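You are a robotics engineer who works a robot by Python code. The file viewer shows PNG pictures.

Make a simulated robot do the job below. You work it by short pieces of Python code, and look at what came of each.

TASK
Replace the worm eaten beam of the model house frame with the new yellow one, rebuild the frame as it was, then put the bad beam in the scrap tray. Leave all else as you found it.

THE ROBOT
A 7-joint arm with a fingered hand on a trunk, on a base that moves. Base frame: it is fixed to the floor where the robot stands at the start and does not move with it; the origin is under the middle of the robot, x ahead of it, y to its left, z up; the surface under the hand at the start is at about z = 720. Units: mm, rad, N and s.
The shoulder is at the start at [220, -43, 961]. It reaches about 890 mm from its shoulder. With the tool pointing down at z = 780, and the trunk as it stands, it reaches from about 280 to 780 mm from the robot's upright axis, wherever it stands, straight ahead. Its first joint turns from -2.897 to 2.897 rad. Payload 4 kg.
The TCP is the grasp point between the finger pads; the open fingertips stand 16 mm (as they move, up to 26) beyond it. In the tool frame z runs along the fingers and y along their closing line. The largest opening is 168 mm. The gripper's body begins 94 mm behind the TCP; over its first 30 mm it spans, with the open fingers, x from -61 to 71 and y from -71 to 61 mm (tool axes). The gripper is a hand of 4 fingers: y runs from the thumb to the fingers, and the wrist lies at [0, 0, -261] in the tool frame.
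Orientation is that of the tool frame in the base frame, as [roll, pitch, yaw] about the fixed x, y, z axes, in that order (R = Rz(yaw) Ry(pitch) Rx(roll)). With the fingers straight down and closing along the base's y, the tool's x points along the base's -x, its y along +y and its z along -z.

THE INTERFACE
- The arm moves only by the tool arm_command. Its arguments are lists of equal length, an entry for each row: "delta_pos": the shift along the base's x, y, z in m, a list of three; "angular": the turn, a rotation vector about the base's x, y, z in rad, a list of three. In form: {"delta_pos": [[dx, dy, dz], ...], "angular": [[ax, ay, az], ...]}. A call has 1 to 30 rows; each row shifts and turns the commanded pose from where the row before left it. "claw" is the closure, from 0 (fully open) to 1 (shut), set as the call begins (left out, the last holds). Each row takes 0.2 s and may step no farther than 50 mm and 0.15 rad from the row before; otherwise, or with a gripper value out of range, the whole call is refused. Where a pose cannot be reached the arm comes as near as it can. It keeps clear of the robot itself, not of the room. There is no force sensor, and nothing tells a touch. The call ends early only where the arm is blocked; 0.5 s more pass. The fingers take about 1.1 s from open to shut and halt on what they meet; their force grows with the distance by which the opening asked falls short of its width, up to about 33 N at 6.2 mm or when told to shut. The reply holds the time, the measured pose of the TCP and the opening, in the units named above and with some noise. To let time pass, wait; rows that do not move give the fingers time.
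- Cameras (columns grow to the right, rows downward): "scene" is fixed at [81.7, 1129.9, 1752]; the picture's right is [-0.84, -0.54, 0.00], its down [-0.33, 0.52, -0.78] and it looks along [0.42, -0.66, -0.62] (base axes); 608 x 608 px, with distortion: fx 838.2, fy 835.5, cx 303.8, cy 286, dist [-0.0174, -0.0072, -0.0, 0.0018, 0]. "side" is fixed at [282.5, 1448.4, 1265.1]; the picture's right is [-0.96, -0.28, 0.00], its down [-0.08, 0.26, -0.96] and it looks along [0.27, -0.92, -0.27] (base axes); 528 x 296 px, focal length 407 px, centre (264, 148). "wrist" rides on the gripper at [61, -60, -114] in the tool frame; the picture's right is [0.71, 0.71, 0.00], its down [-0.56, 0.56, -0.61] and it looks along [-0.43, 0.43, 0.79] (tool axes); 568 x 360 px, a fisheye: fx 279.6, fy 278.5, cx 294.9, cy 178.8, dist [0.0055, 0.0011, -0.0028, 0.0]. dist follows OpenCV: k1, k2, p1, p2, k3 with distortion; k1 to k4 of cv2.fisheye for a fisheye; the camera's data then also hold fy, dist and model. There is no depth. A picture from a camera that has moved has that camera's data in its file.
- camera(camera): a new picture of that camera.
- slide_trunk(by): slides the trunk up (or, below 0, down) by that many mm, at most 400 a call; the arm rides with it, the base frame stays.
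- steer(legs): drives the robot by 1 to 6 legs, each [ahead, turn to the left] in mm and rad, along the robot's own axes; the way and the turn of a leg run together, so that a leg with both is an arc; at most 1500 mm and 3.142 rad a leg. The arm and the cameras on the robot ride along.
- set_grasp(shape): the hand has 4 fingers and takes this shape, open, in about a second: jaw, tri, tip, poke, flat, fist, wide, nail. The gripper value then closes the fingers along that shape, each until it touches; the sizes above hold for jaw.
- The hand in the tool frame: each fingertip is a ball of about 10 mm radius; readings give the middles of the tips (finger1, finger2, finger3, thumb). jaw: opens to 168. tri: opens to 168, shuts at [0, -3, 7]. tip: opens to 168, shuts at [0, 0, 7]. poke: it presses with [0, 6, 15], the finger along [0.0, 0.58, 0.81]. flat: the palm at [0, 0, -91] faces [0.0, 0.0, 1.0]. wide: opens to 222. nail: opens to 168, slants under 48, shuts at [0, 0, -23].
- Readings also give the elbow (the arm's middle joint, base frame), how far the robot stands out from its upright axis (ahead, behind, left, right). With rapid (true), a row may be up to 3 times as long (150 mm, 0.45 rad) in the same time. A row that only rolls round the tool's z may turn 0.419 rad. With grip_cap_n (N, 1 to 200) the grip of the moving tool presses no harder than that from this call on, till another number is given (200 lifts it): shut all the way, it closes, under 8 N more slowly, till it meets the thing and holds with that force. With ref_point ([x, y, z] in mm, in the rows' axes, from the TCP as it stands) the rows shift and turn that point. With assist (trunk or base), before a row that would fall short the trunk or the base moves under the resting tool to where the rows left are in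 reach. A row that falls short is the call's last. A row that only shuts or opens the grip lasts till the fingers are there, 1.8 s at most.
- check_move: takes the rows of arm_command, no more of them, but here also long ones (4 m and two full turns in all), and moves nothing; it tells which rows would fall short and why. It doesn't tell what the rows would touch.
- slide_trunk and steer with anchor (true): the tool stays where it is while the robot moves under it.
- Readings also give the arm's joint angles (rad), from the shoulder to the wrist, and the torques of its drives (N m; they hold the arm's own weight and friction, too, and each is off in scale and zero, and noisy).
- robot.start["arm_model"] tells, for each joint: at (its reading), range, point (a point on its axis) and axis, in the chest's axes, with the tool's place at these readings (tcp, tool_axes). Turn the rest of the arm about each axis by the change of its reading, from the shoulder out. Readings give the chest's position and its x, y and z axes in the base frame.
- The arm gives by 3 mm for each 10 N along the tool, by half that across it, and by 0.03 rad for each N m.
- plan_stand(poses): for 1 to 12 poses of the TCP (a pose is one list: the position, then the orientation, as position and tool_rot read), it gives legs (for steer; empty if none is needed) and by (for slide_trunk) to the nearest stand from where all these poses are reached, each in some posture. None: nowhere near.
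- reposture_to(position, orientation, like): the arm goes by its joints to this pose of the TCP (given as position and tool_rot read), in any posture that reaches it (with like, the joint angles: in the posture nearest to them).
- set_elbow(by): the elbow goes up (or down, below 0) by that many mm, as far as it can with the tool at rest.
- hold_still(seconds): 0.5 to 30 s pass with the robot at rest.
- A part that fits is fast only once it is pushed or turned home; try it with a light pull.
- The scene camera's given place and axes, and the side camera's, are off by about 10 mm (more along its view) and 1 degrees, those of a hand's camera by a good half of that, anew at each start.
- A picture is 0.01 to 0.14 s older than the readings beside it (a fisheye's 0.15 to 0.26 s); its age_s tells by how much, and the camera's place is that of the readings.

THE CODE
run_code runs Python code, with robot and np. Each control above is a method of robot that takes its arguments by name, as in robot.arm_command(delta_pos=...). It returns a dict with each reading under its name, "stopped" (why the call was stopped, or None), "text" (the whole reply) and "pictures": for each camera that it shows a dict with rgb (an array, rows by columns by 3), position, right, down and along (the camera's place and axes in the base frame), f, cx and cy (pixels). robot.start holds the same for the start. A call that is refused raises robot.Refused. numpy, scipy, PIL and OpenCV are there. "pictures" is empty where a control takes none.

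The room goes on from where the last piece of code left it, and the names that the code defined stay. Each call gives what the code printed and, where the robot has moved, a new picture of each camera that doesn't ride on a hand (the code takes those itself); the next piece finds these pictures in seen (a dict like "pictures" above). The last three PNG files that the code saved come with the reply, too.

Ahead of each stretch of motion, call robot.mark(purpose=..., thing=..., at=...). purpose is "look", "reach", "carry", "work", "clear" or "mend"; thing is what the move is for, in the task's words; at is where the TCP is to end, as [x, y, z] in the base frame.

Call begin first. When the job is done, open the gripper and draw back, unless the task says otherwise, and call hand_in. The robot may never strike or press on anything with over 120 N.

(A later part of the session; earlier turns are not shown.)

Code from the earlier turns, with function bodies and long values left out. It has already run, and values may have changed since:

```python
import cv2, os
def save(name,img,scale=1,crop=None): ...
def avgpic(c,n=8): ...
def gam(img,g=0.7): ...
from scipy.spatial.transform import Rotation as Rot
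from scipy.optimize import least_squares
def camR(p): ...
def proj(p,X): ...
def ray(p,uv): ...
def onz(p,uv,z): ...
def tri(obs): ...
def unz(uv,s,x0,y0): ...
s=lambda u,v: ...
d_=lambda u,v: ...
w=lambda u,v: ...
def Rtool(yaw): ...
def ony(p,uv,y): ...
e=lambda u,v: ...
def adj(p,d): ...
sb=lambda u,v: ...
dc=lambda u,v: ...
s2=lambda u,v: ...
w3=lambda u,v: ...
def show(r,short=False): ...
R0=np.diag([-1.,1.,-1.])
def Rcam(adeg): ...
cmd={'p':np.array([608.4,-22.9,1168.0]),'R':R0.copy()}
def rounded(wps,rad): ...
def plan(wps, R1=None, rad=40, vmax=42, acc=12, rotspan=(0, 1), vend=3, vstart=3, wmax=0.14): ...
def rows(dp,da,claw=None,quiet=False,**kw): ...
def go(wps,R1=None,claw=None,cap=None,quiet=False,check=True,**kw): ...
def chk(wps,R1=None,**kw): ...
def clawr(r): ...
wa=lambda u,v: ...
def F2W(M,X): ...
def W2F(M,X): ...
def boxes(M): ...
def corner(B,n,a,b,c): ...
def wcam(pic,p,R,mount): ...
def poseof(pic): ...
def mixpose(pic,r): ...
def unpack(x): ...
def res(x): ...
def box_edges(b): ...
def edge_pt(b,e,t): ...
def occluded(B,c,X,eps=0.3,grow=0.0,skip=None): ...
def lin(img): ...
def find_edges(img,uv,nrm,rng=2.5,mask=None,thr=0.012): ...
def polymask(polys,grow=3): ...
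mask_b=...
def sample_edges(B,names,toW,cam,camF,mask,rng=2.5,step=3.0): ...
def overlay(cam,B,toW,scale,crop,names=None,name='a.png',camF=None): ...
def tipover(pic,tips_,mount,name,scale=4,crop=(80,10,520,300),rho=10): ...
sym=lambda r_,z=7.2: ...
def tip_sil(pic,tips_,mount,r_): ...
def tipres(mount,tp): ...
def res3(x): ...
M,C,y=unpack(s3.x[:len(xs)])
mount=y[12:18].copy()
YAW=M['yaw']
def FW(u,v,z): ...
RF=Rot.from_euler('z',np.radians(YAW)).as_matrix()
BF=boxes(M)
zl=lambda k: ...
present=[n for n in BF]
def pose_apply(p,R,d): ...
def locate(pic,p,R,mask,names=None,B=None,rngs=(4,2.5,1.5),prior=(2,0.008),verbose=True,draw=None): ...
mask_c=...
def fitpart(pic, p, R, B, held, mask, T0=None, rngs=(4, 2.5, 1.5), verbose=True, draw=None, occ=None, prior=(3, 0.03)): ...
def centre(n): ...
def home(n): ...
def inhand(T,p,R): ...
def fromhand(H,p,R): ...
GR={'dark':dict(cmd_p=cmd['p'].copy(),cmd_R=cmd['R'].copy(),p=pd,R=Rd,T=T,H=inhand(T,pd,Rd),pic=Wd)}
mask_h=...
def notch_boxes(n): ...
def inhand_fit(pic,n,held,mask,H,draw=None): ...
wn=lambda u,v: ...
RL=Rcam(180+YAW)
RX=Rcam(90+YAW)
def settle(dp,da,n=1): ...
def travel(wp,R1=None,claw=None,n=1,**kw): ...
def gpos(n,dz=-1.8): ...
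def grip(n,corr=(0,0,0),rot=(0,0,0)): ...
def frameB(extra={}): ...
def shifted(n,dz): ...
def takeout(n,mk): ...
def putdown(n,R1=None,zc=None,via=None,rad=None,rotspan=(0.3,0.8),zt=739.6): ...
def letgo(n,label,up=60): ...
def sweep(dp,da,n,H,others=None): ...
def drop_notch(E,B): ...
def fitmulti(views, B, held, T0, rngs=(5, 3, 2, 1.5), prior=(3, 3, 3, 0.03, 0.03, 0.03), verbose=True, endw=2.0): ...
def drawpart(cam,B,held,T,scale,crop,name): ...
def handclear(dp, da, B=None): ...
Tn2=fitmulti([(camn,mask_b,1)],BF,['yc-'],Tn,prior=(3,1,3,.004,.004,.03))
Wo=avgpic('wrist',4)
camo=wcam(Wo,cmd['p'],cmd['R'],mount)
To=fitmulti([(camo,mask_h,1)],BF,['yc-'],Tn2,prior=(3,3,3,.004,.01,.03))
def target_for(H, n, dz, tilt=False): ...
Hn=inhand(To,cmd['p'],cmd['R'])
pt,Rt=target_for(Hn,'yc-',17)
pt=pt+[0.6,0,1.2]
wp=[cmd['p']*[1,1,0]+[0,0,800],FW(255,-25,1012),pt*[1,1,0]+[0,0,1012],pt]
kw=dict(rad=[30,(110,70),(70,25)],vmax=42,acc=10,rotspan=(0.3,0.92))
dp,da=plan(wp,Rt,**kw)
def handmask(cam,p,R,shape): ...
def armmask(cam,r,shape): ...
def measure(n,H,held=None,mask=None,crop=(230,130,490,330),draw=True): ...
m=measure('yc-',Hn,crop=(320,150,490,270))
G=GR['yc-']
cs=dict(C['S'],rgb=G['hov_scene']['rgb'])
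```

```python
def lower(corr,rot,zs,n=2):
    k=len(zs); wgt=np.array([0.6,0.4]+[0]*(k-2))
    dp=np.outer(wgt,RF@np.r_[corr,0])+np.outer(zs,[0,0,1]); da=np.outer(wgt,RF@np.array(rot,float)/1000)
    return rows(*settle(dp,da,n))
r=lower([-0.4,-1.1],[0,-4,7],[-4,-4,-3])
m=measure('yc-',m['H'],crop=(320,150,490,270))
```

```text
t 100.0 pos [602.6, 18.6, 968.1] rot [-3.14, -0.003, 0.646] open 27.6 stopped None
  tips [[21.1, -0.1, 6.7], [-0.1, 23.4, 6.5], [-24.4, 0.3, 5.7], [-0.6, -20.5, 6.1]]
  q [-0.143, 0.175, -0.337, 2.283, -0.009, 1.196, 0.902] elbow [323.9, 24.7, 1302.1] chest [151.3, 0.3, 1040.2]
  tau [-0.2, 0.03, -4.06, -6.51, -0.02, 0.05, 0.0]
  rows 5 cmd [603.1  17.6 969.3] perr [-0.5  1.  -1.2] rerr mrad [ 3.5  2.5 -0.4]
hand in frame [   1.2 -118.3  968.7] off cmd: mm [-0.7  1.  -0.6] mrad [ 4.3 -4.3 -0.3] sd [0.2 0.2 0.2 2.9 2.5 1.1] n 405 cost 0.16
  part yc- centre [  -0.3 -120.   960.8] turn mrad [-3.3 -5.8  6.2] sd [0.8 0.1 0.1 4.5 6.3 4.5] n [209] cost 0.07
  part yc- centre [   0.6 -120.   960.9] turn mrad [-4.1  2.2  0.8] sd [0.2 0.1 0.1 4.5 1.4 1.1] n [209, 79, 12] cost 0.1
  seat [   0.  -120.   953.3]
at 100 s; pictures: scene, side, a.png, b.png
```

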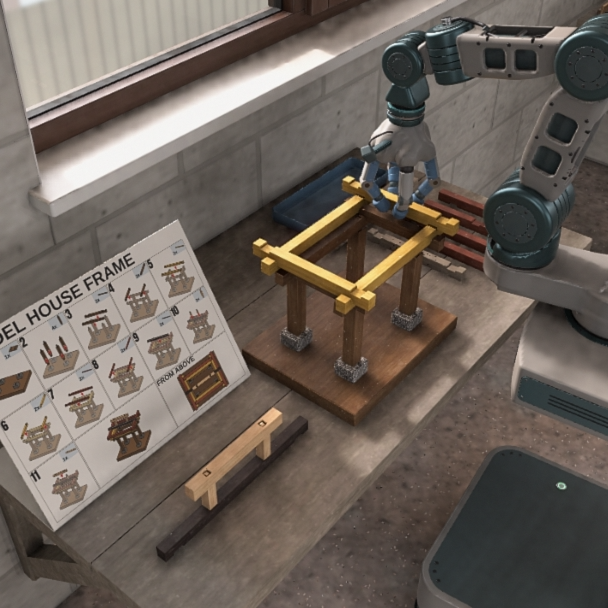

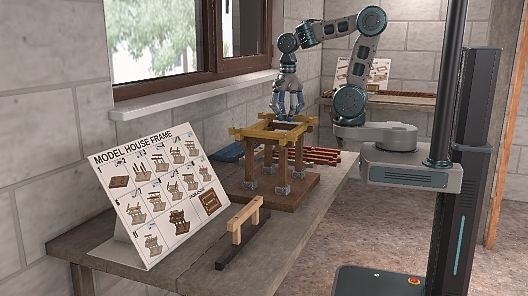

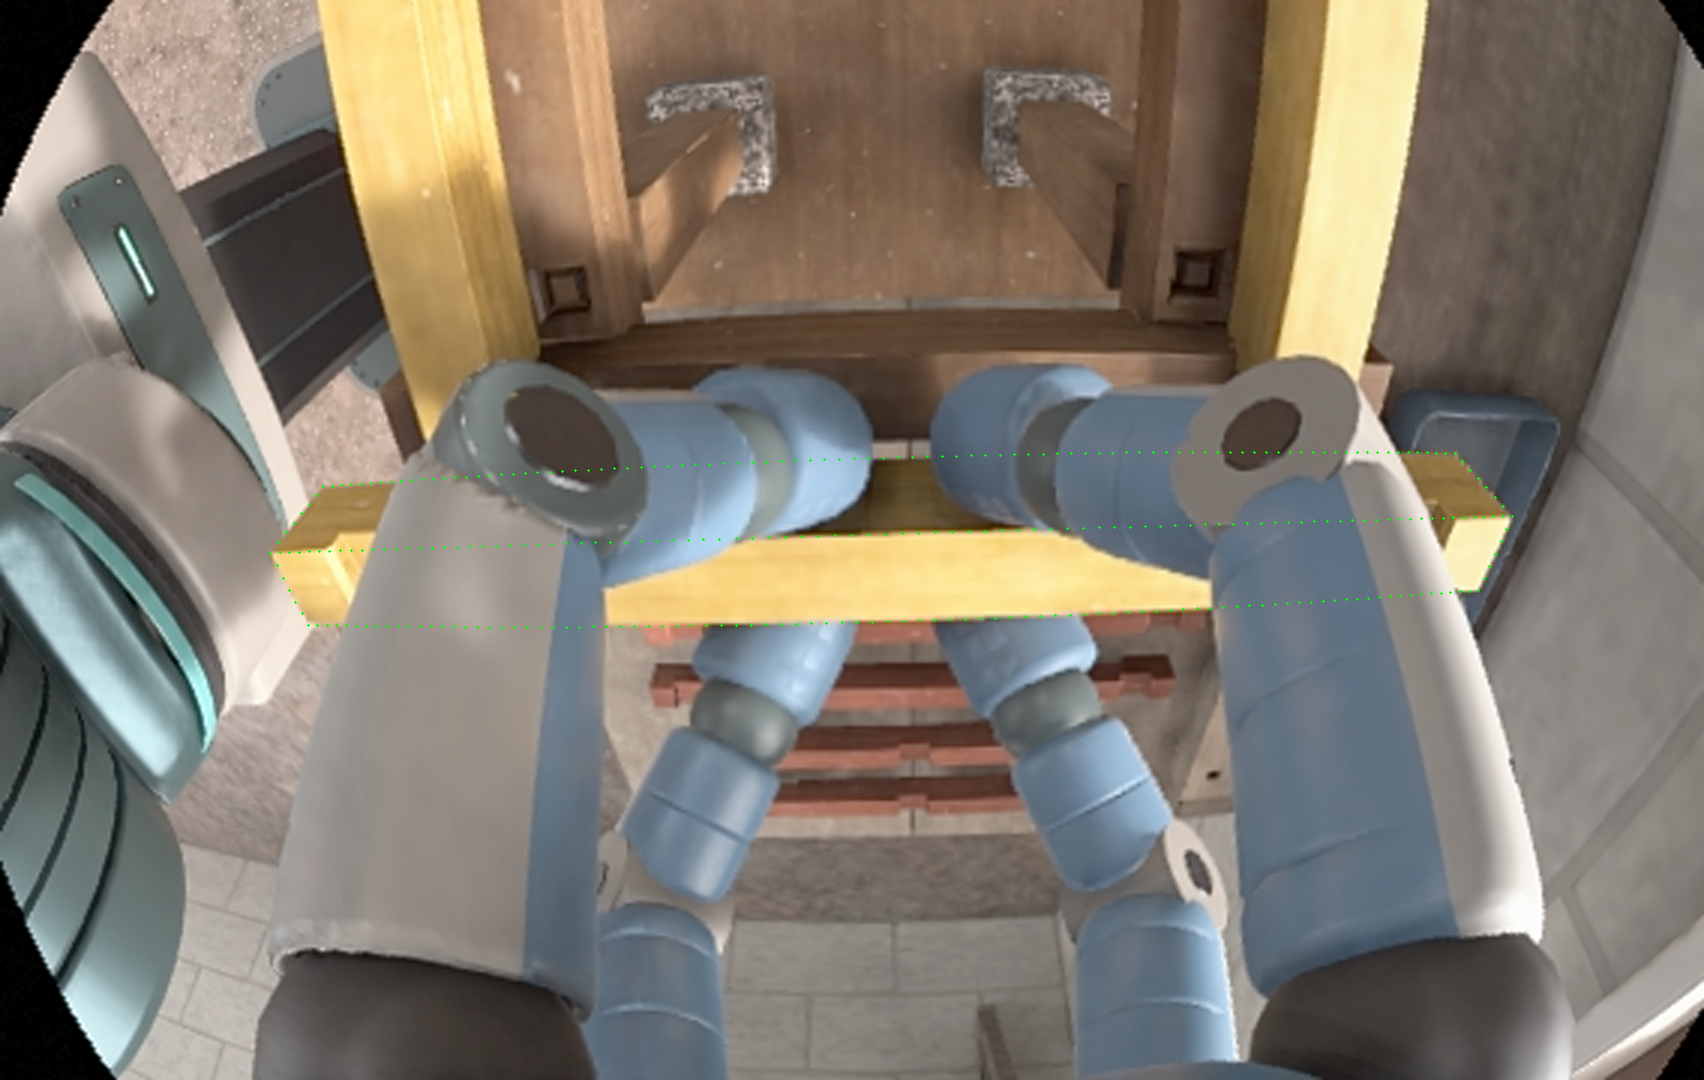

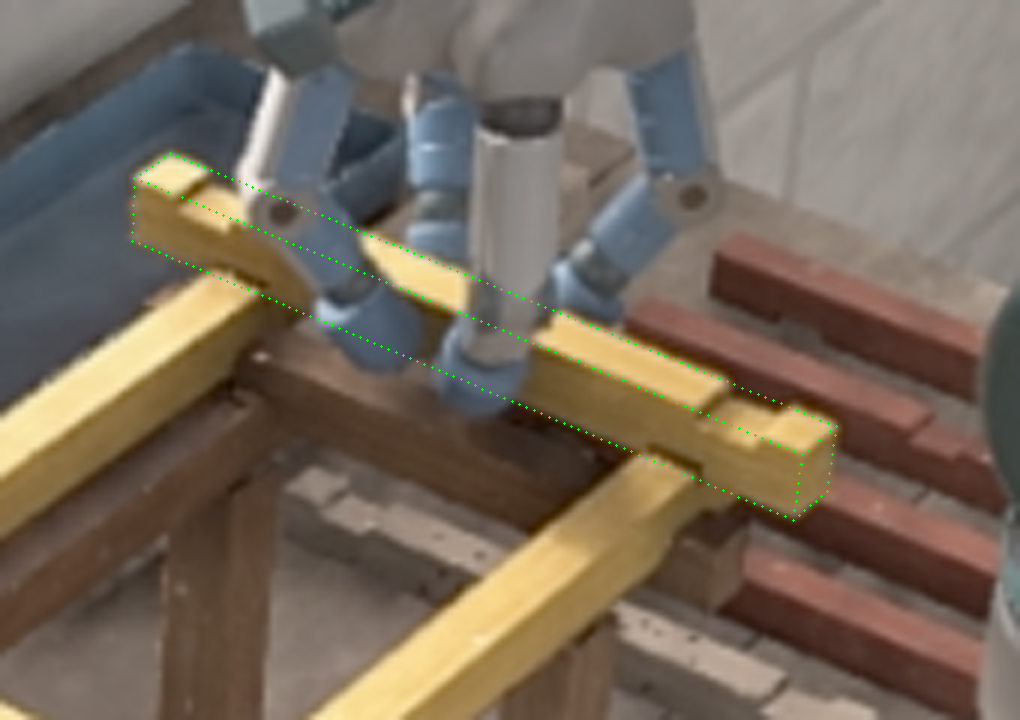

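```python
r=lower([-0.2,0],[0,0,0],[-2.5,-2.5,-2.2,-1.5],n=1)
m=measure('yc-',m['H'],crop=(320,150,490,270))
```

```text
t 101.5 pos [603.0, 17.1, 961.0] rot [-3.14, -0.003, 0.646] open 27.3 stopped None
  tips [[21.1, -0.1, 6.7], [-0.4, 21.7, 6.3], [-24.4, 0.3, 5.7], [-0.6, -20.5, 6.1]]
  q [-0.143, 0.175, -0.326, 2.304, -0.007, 1.166, 0.899] elbow [324.2, 25.7, 1300.7] chest [151.1, 0.4, 1040.2]
  tau [0.28, 0.04, -3.37, -5.85, 0.19, -0.15, 0.0]
  rows 5 cmd [602.9  17.6 960.6] perr [ 0.1 -0.5  0.4] rerr mrad [ 3.5  2.5 -0.4]
hand in frame [   1.3 -118.6  960.9] off cmd: mm [-0.5  0.7  0.3] mrad [ 3.8 -2.1 -0.6] sd [0.1 0.2 0.2 2.8 2.1 1.2] n 390 cost 0.15
  part yc- centre [  -0.3 -120.2  953.1] turn mrad [-2.4 -6.7  5.5] sd [0.8 0.1 0.1 4.6 6.3 4.5] n [208] cost 0.08
  part yc- centre [   0.6 -120.2  953.2] turn mrad [-2.8  1.4  0.1] sd [0.2 0.1 0.1 4.5 1.4 1.1] n [209, 76, 12] cost 0.12
  seat [   0.  -120.   953.3]
at 101 s; pictures: scene, side, a.png, b.png
```

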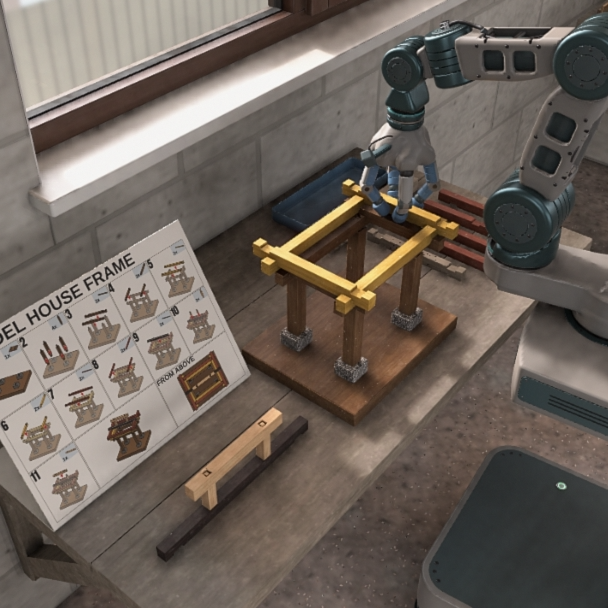

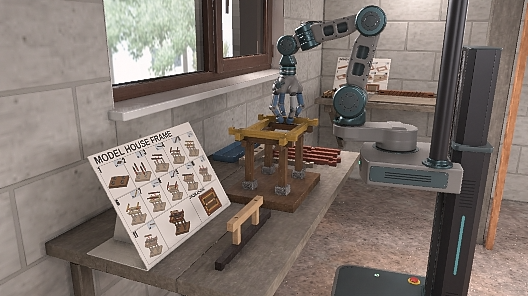

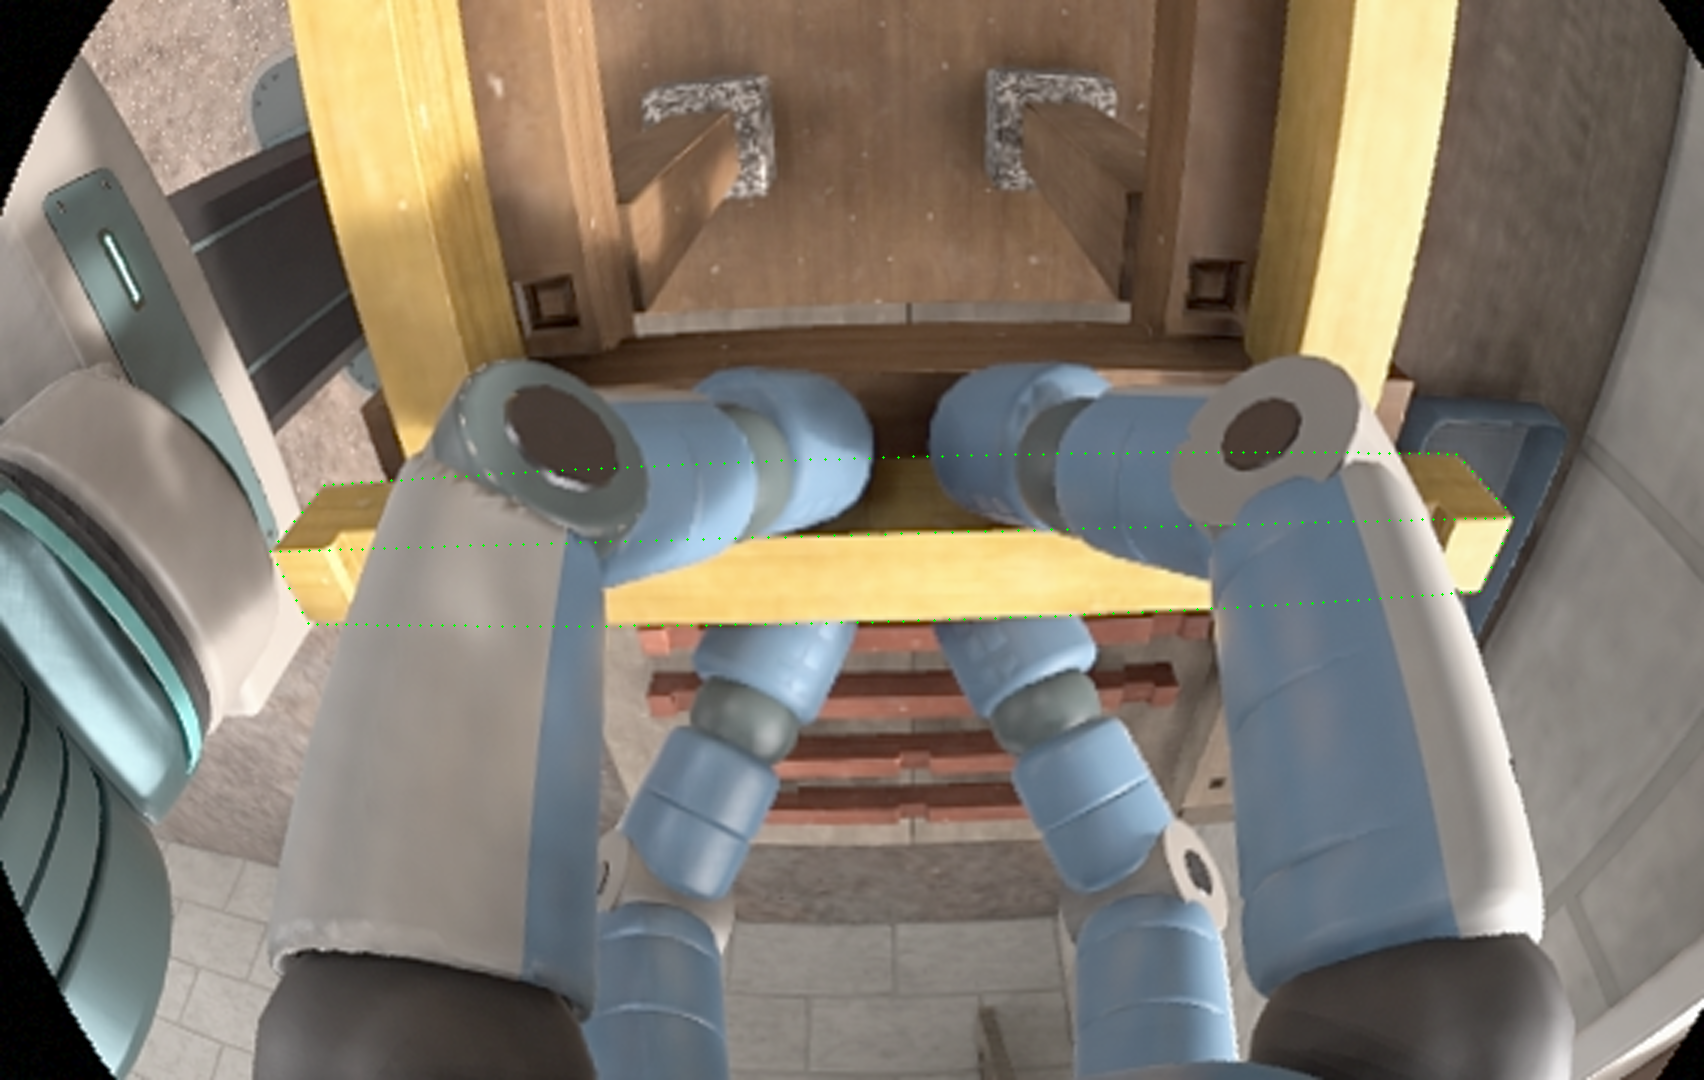

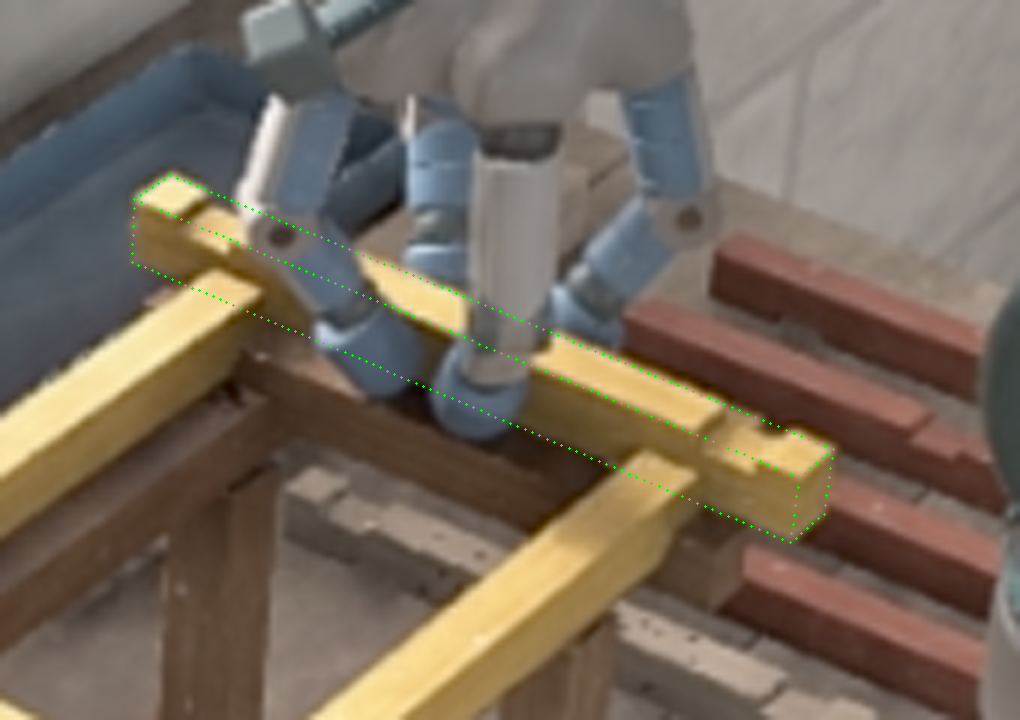

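```python
present.append('yc-')
def release(label):
    robot.mark(purpose='clear',thing=label,at=(cmd['p']+[0,0,50]).tolist())
    return rows([[0,0,0]],[[0,0,0]],claw=clawr(42),quiet=True)
def seatcheck(names,S=None):
    S=avgpic('scene',8) if S is None else S
    cs=dict(C['S'],rgb=S['rgb']); ms=handmask(cs,cmd['p'],cmd['R'],(608,608))|armmask(cs,cmd['last'],(608,608))
    cF=W2F(M,cs['position'])[0]; B=frameB()
    for n in names:
        E=drop_notch(sample_edges(B,[n],lambda X:F2W(M,X),cs,cF,ms,3.0,step=1.5),B)
        if not E: print(n,'hidden'); continue
        b=B[n]; ax=0 if b[1]-b[0]>b[3]-b[2] else 1
        X=np.vstack([edge_pt(b,e,t) for _,e,t,uv,nr,wt in E]); uv=np.vstack([q[3] for q in E]); nr=np.vstack([q[4] for q in E]); wt=np.concatenate([q[5] for q in E])
        s_=X[:,ax]/b[2*ax+1]
        f=lambda d:((proj(cs,F2W(M,X+np.outer(d[0]*(1-s_)/2+d[1]*(1+s_)/2,[0,0,1])))-uv)*nr).sum(1)*wt/0.3
        so=least_squares(f,[0,0],loss='cauchy'); print('  ',n,'ends over seat mm',so.x,'n',len(X))
    return S
release('new yellow beam')
g=FW(18.1,-353.1,738.0); Rg=Rcam(90+YAW+0.3)
robot.mark(purpose='reach',thing='long red beam for the near side',at=g.tolist())
wp=[cmd['p']*[1,1,0]+[0,0,1015],g*[1,1,0]+[0,0,1015],g]; kw=dict(rad=[(32,60),(110,170)],vmax=47,acc=11)
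o=handclear(*plan(wp,Rg,**kw))
r=travel(wp,Rg,n=2,**kw)
def atpark(n,T0,held=None):
    held=held or [n]
    W=avgpic('wrist',4); cam=wcam(W,cmd['p'],cmd['R'],mount)
    T=fitmulti([(cam,mask_b,1)],BF,held,T0,prior=(3,3,3,.004,.004,.03))
    drawpart(cam,BF,held,T,3,(0,0,568,360),'a.png'); print('  hand',W2F(M,cmd['p'])[0],'yaw rel RX mrad',Rot.from_matrix(cmd['R']@RX.T).as_rotvec()[2]*1000)
    return T
Rm90=Rot.from_euler('z',-np.pi/2).as_matrix()
T=atpark('rl-',(FW(18.1,-353.1,729),RF@Rm90,centre('rl-')))
S=seatcheck(['yc-','yc+','yl-','yl+']); save('b.png',gam(S['rgb']),5,(230,130,530,330))
```

```text
t 102.8 pos [604.2, 17.7, 959.8] rot [-3.14, -0.003, 0.646] open 66.6 stopped None
  rows 1 cmd [602.9  17.6 960.6] perr [ 1.3  0.1 -0.8] rerr mrad [ 3.5  2.5 -0.4]
clearance cam/body/neck/wrist [ 94.7  52.3 142.3 163.6] knuckles 37.0 tips 5.0
t 106.3 pos [592.8, -216.5, 738.9] rot [-3.14, 0.0, 0.676] open 66.4 stopped None
  tips [[41.6, -0.4, 6.9], [0.1, 42.1, 6.6], [-41.4, -0.3, 6.4], [0.6, -41.7, 6.3]]
  q [0.372, 0.23, 0.469, 2.351, 0.0, 0.323, 0.293] elbow [488.8, -147.6, 1259.9] chest [151.2, 0.3, 1040.2]
  tau [0.62, 0.13, -9.47, -2.7, -0.01, -0.03, -0.03]
  rows 17 cmd [ 592.1 -216.5  738. ] perr [0.7 0.  0.9] rerr mrad [1.2 1.  1.2]
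  part rl- centre [  17.8 -354.8  729.1] turn mrad [  -15.7   -18.3 -1569.2] sd [0.9 0.1 0.1 3.8 3.6 2.6] n [421] cost 0.02
  hand [  18.1 -353.1  738. ] yaw rel RX mrad 5.2359877559832135
   yc- ends over seat mm [0.1 0.1] n 124
   yc+ ends over seat mm [ 1.  -0.2] n 205
   yl- ends over seat mm [0.4 0. ] n 164
   yl+ ends over seat mm [0.7 0.1] n 193
at 106 s; pictures: scene, side, a.png, b.png
```

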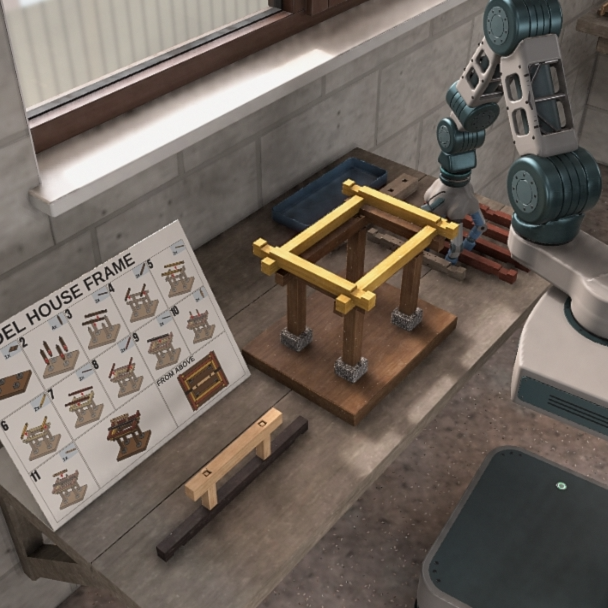

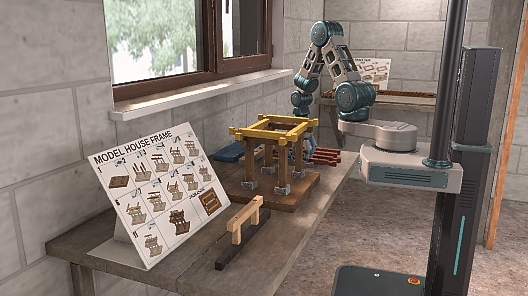

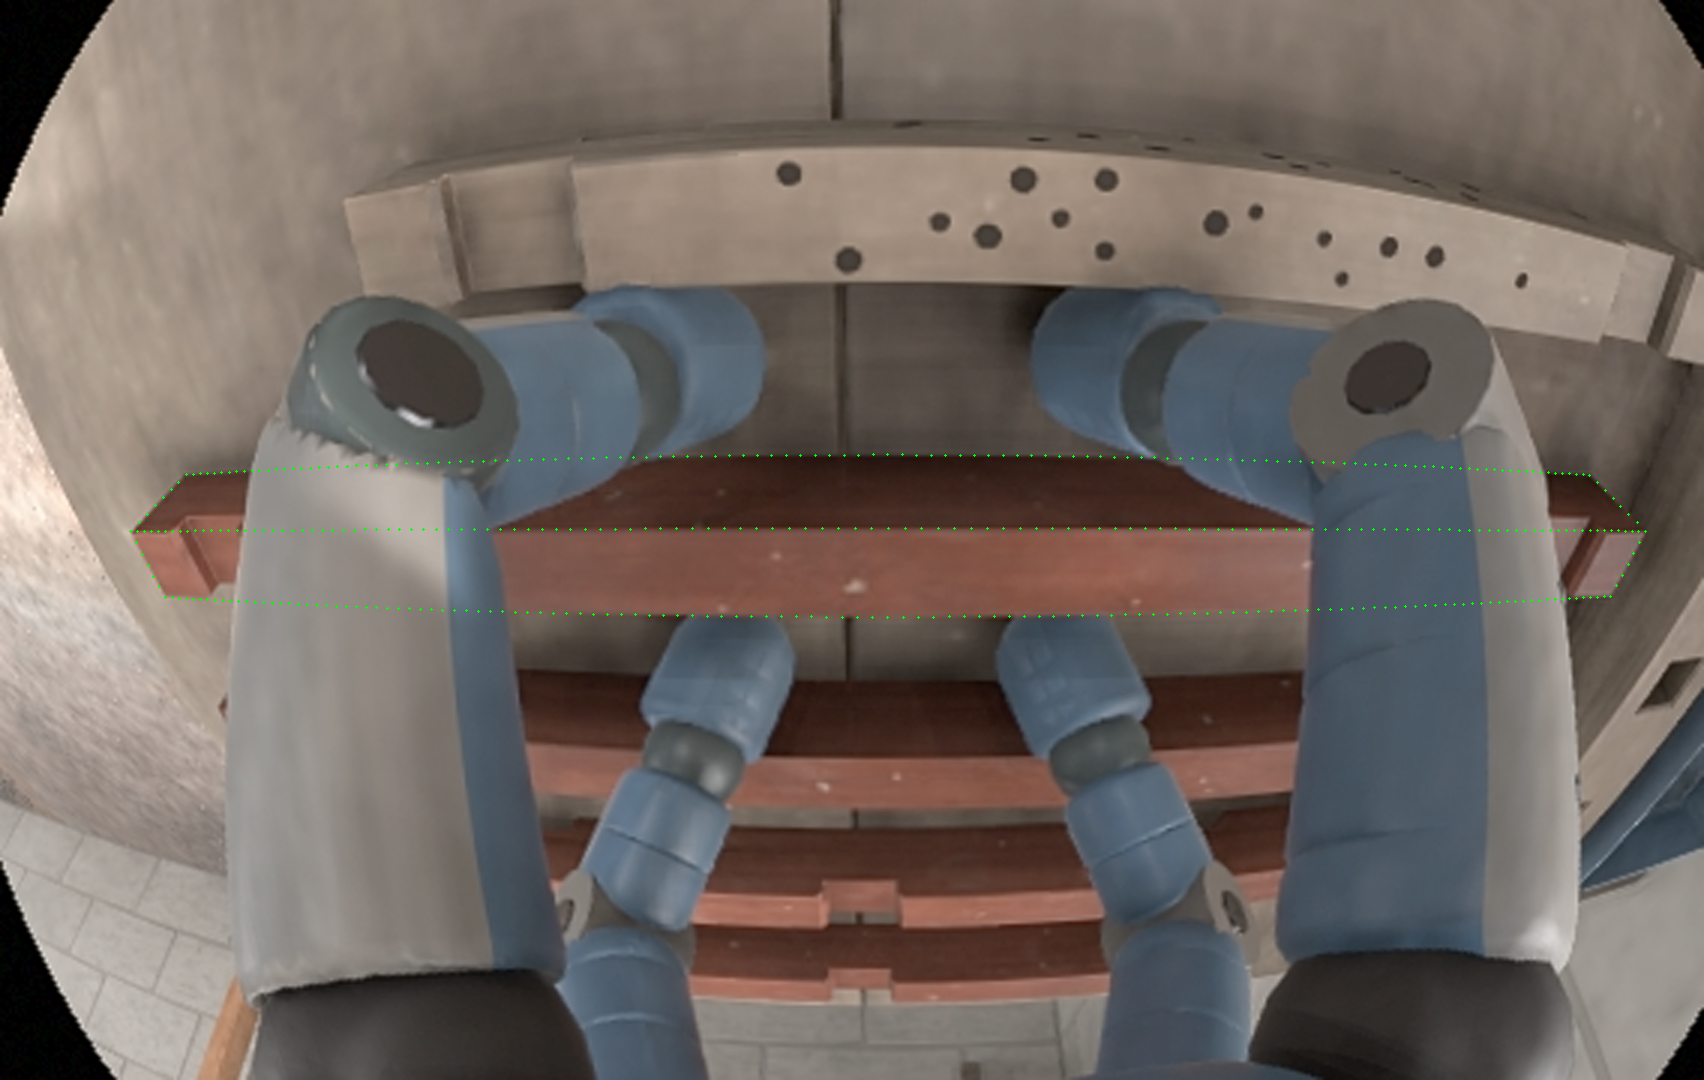

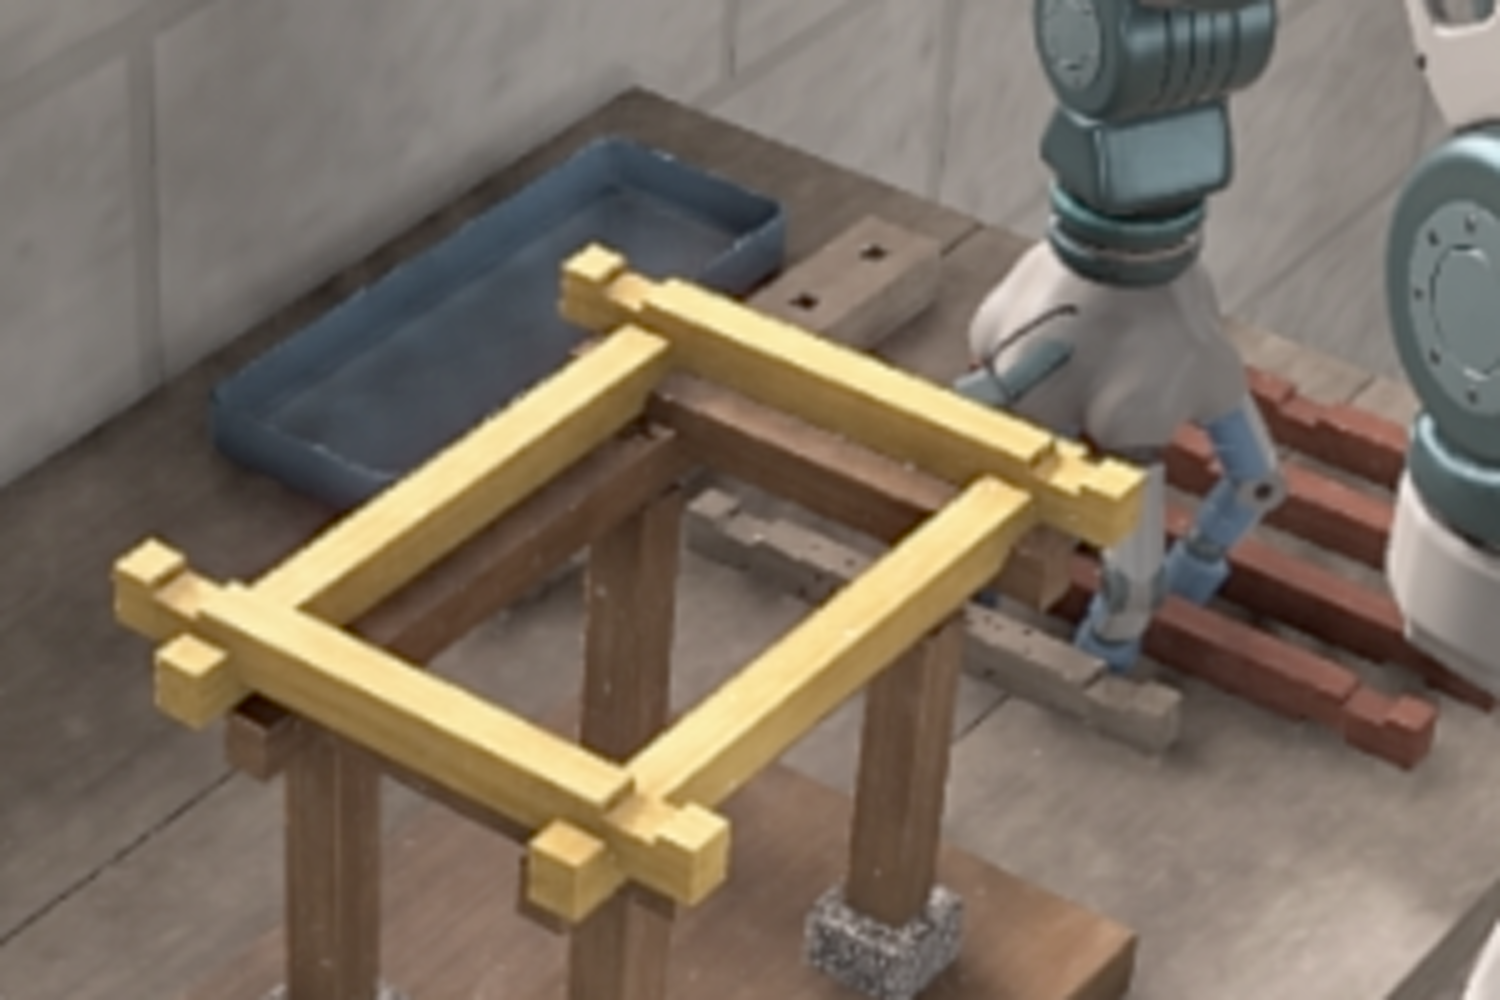

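```python
def regrip(n,T,corr,rot,held=None):
    held=held or [n]
    r=rows([RF@np.array(corr,float)]+[[0,0,0]]*7,[[0,0,rot/1000]]+[[0,0,0]]*7,claw=1.0,grip_cap_n=14)
    W=avgpic('wrist',4); cam=wcam(W,cmd['p'],cmd['R'],mount)
    T=fitmulti([(cam,mask_h,1)],BF,held,T,prior=(3,3,3,.006,.006,.03))
    drawpart(cam,BF,held,T,3,(0,0,568,360),'a.png'); print('  hand',W2F(M,cmd['p'])[0])
    return inhand(T,cmd['p'],cmd['R'])
H=regrip('rl-',T,[-0.3,-1.4,0],-3)
pt,Rt=target_for(H,'rl-',15); pt=pt+[0,-0.8,1.2]
print(W2F(M,pt),Rot.from_matrix(Rt@RL.T).as_rotvec()*1000)
zc=1015
wp=[cmd['p']*[1,1,0]+[0,0,zc],FW(25,-110,zc),pt*[1,1,0]+[0,0,zc],pt]
kw=dict(rad=[(170,90),70,(40,20)],vmax=47,acc=11,rotspan=(0.15,0.85))
dp,da=plan(wp,Rt,**kw); print(len(dp)); o=sweep(dp,da,'rl-',H); o2=handclear(dp,da); chk(wp,Rt,**kw)
```

```text
t 108.4 pos [591.8, -218.4, 737.9] rot [-3.14, 0.0, 0.676] open 31.2 stopped None
  tips [[25.3, 0.6, 5.5], [-0.4, 22.6, 7.5], [-23.6, -0.3, 6.4], [-0.4, -25.7, 7.3]]
  q [0.375, 0.232, 0.469, 2.351, 0.0, 0.323, 0.288] elbow [490.1, -143.5, 1257.3] chest [151.2, 0.2, 1040.2]
  tau [0.0, -0.05, -9.28, -2.79, -0.01, 0.17, 0.03]
  rows 8 cmd [ 591.6 -217.9  738. ] perr [ 0.2 -0.5 -0.1] rerr mrad [1.2 1.  4.2]
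  part rl- centre [  16.5 -354.3  728.7] turn mrad [  -10.2   -12.8 -1570.2] sd [0.8 0.1 0.1 4.4 3.4 2.4] n [306] cost 0.06
  hand [  17.8 -354.5  738. ]
[[-89.7   0.5 990.8]] [0.  0.  1.6]
21
min to J1 (high part) 287.0 all 287.0 beam-frame 6.0 27.0 camera-frame 114.0
clearance cam/body/neck/wrist [ 96.1  90.6 177.  165.9] knuckles 64.0 tips 19.0
21 every row is in reach
fingertips at the last pose, as now bent (base frame): [[510.0, 167.0, 984.0], [544.0, 162.0, 983.0], [541.0, 129.0, 984.0], [506.0, 132.0, 983.0]]
at 108 s; pictures: scene, side, a.png
```

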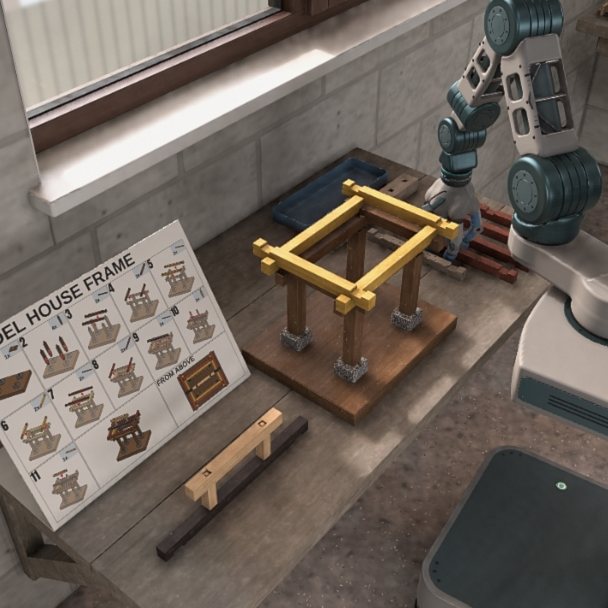

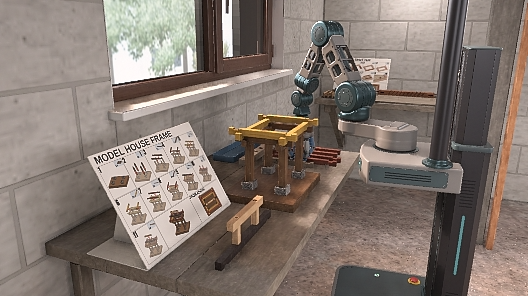

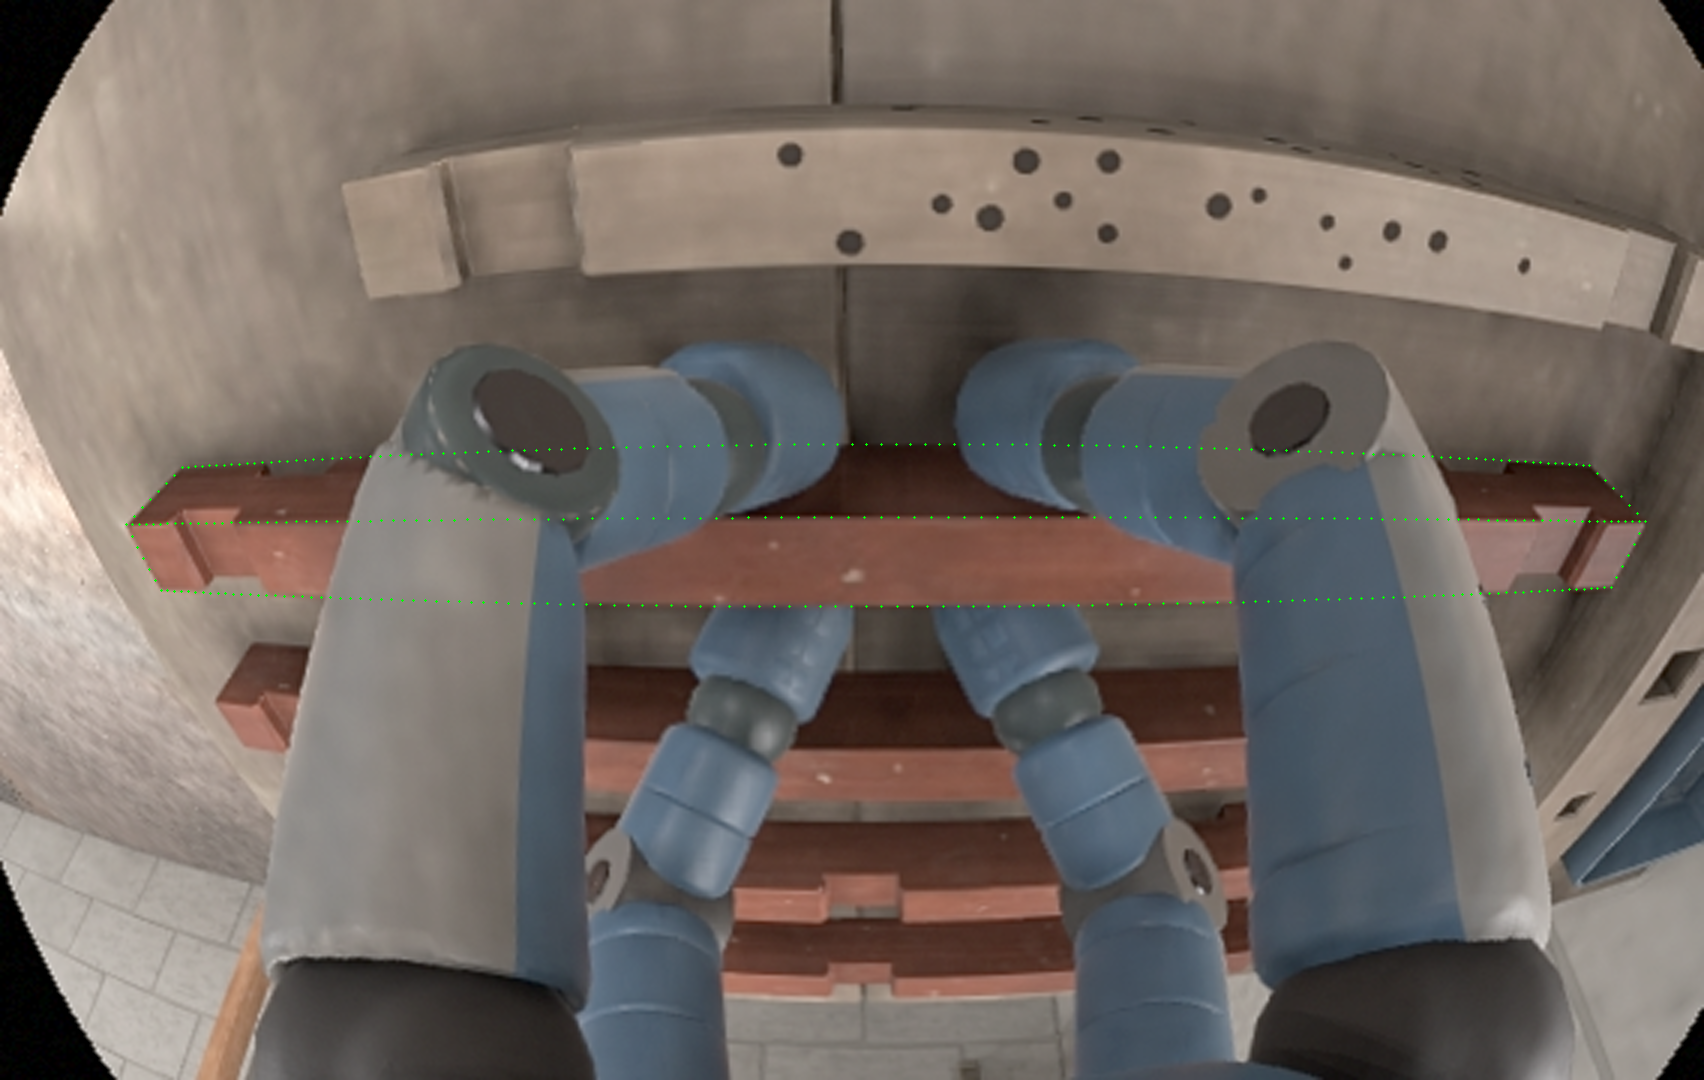

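```python
robot.mark(purpose='carry',thing='long red beam for the near side',at=(pt-[0,0,16]).tolist())
r=travel(wp,Rt,n=2,**kw)
m=measure('rl-',H,crop=(310,170,490,330))
```

```text
t 113.5 pos [523.6, 145.8, 990.5] rot [-3.138, 0.001, 2.241] open 30.8 stopped None
  tips [[23.0, -0.6, 5.4], [0.2, 20.2, 6.1], [-21.6, -0.3, 4.8], [-0.3, -23.1, 4.8]]
  q [-0.264, -0.335, -0.532, 2.344, 0.0, 1.332, -0.075] elbow [286.9, -14.0, 1284.6] chest [151.4, 0.1, 1040.5]
  tau [-0.05, -0.13, -1.82, -6.73, -0.08, 0.06, 0.02]
  rows 23 cmd [525.8 147.2 990.8] perr [-2.2 -1.4 -0.3] rerr mrad [-3.   2.2 -0.9]
hand in frame [-91.8   0.6 990.8] off cmd: mm [-2.   0.1  0. ] mrad [-4.8  1.9 -2. ] sd [0.1 0.4 0.1 2.6 0.8 1.3] n 237 cost 0.16
  part rl- centre [-91.8  -0.4 982.6] turn mrad [-12.2  19.4  -6.8] sd [0.1 1.  0.1 4.2 4.4 3.2] n [310] cost 0.06
  part rl- centre [-91.8  -1.7 982.7] turn mrad [-6.7 17.3 -2.9] sd [0.1 0.2 0.1 0.8 4.1 0.6] n [315, 100, 12] cost 0.08
  seat [-90.    0.  965.3]
at 113 s; pictures: scene, side, a.png, b.png
```

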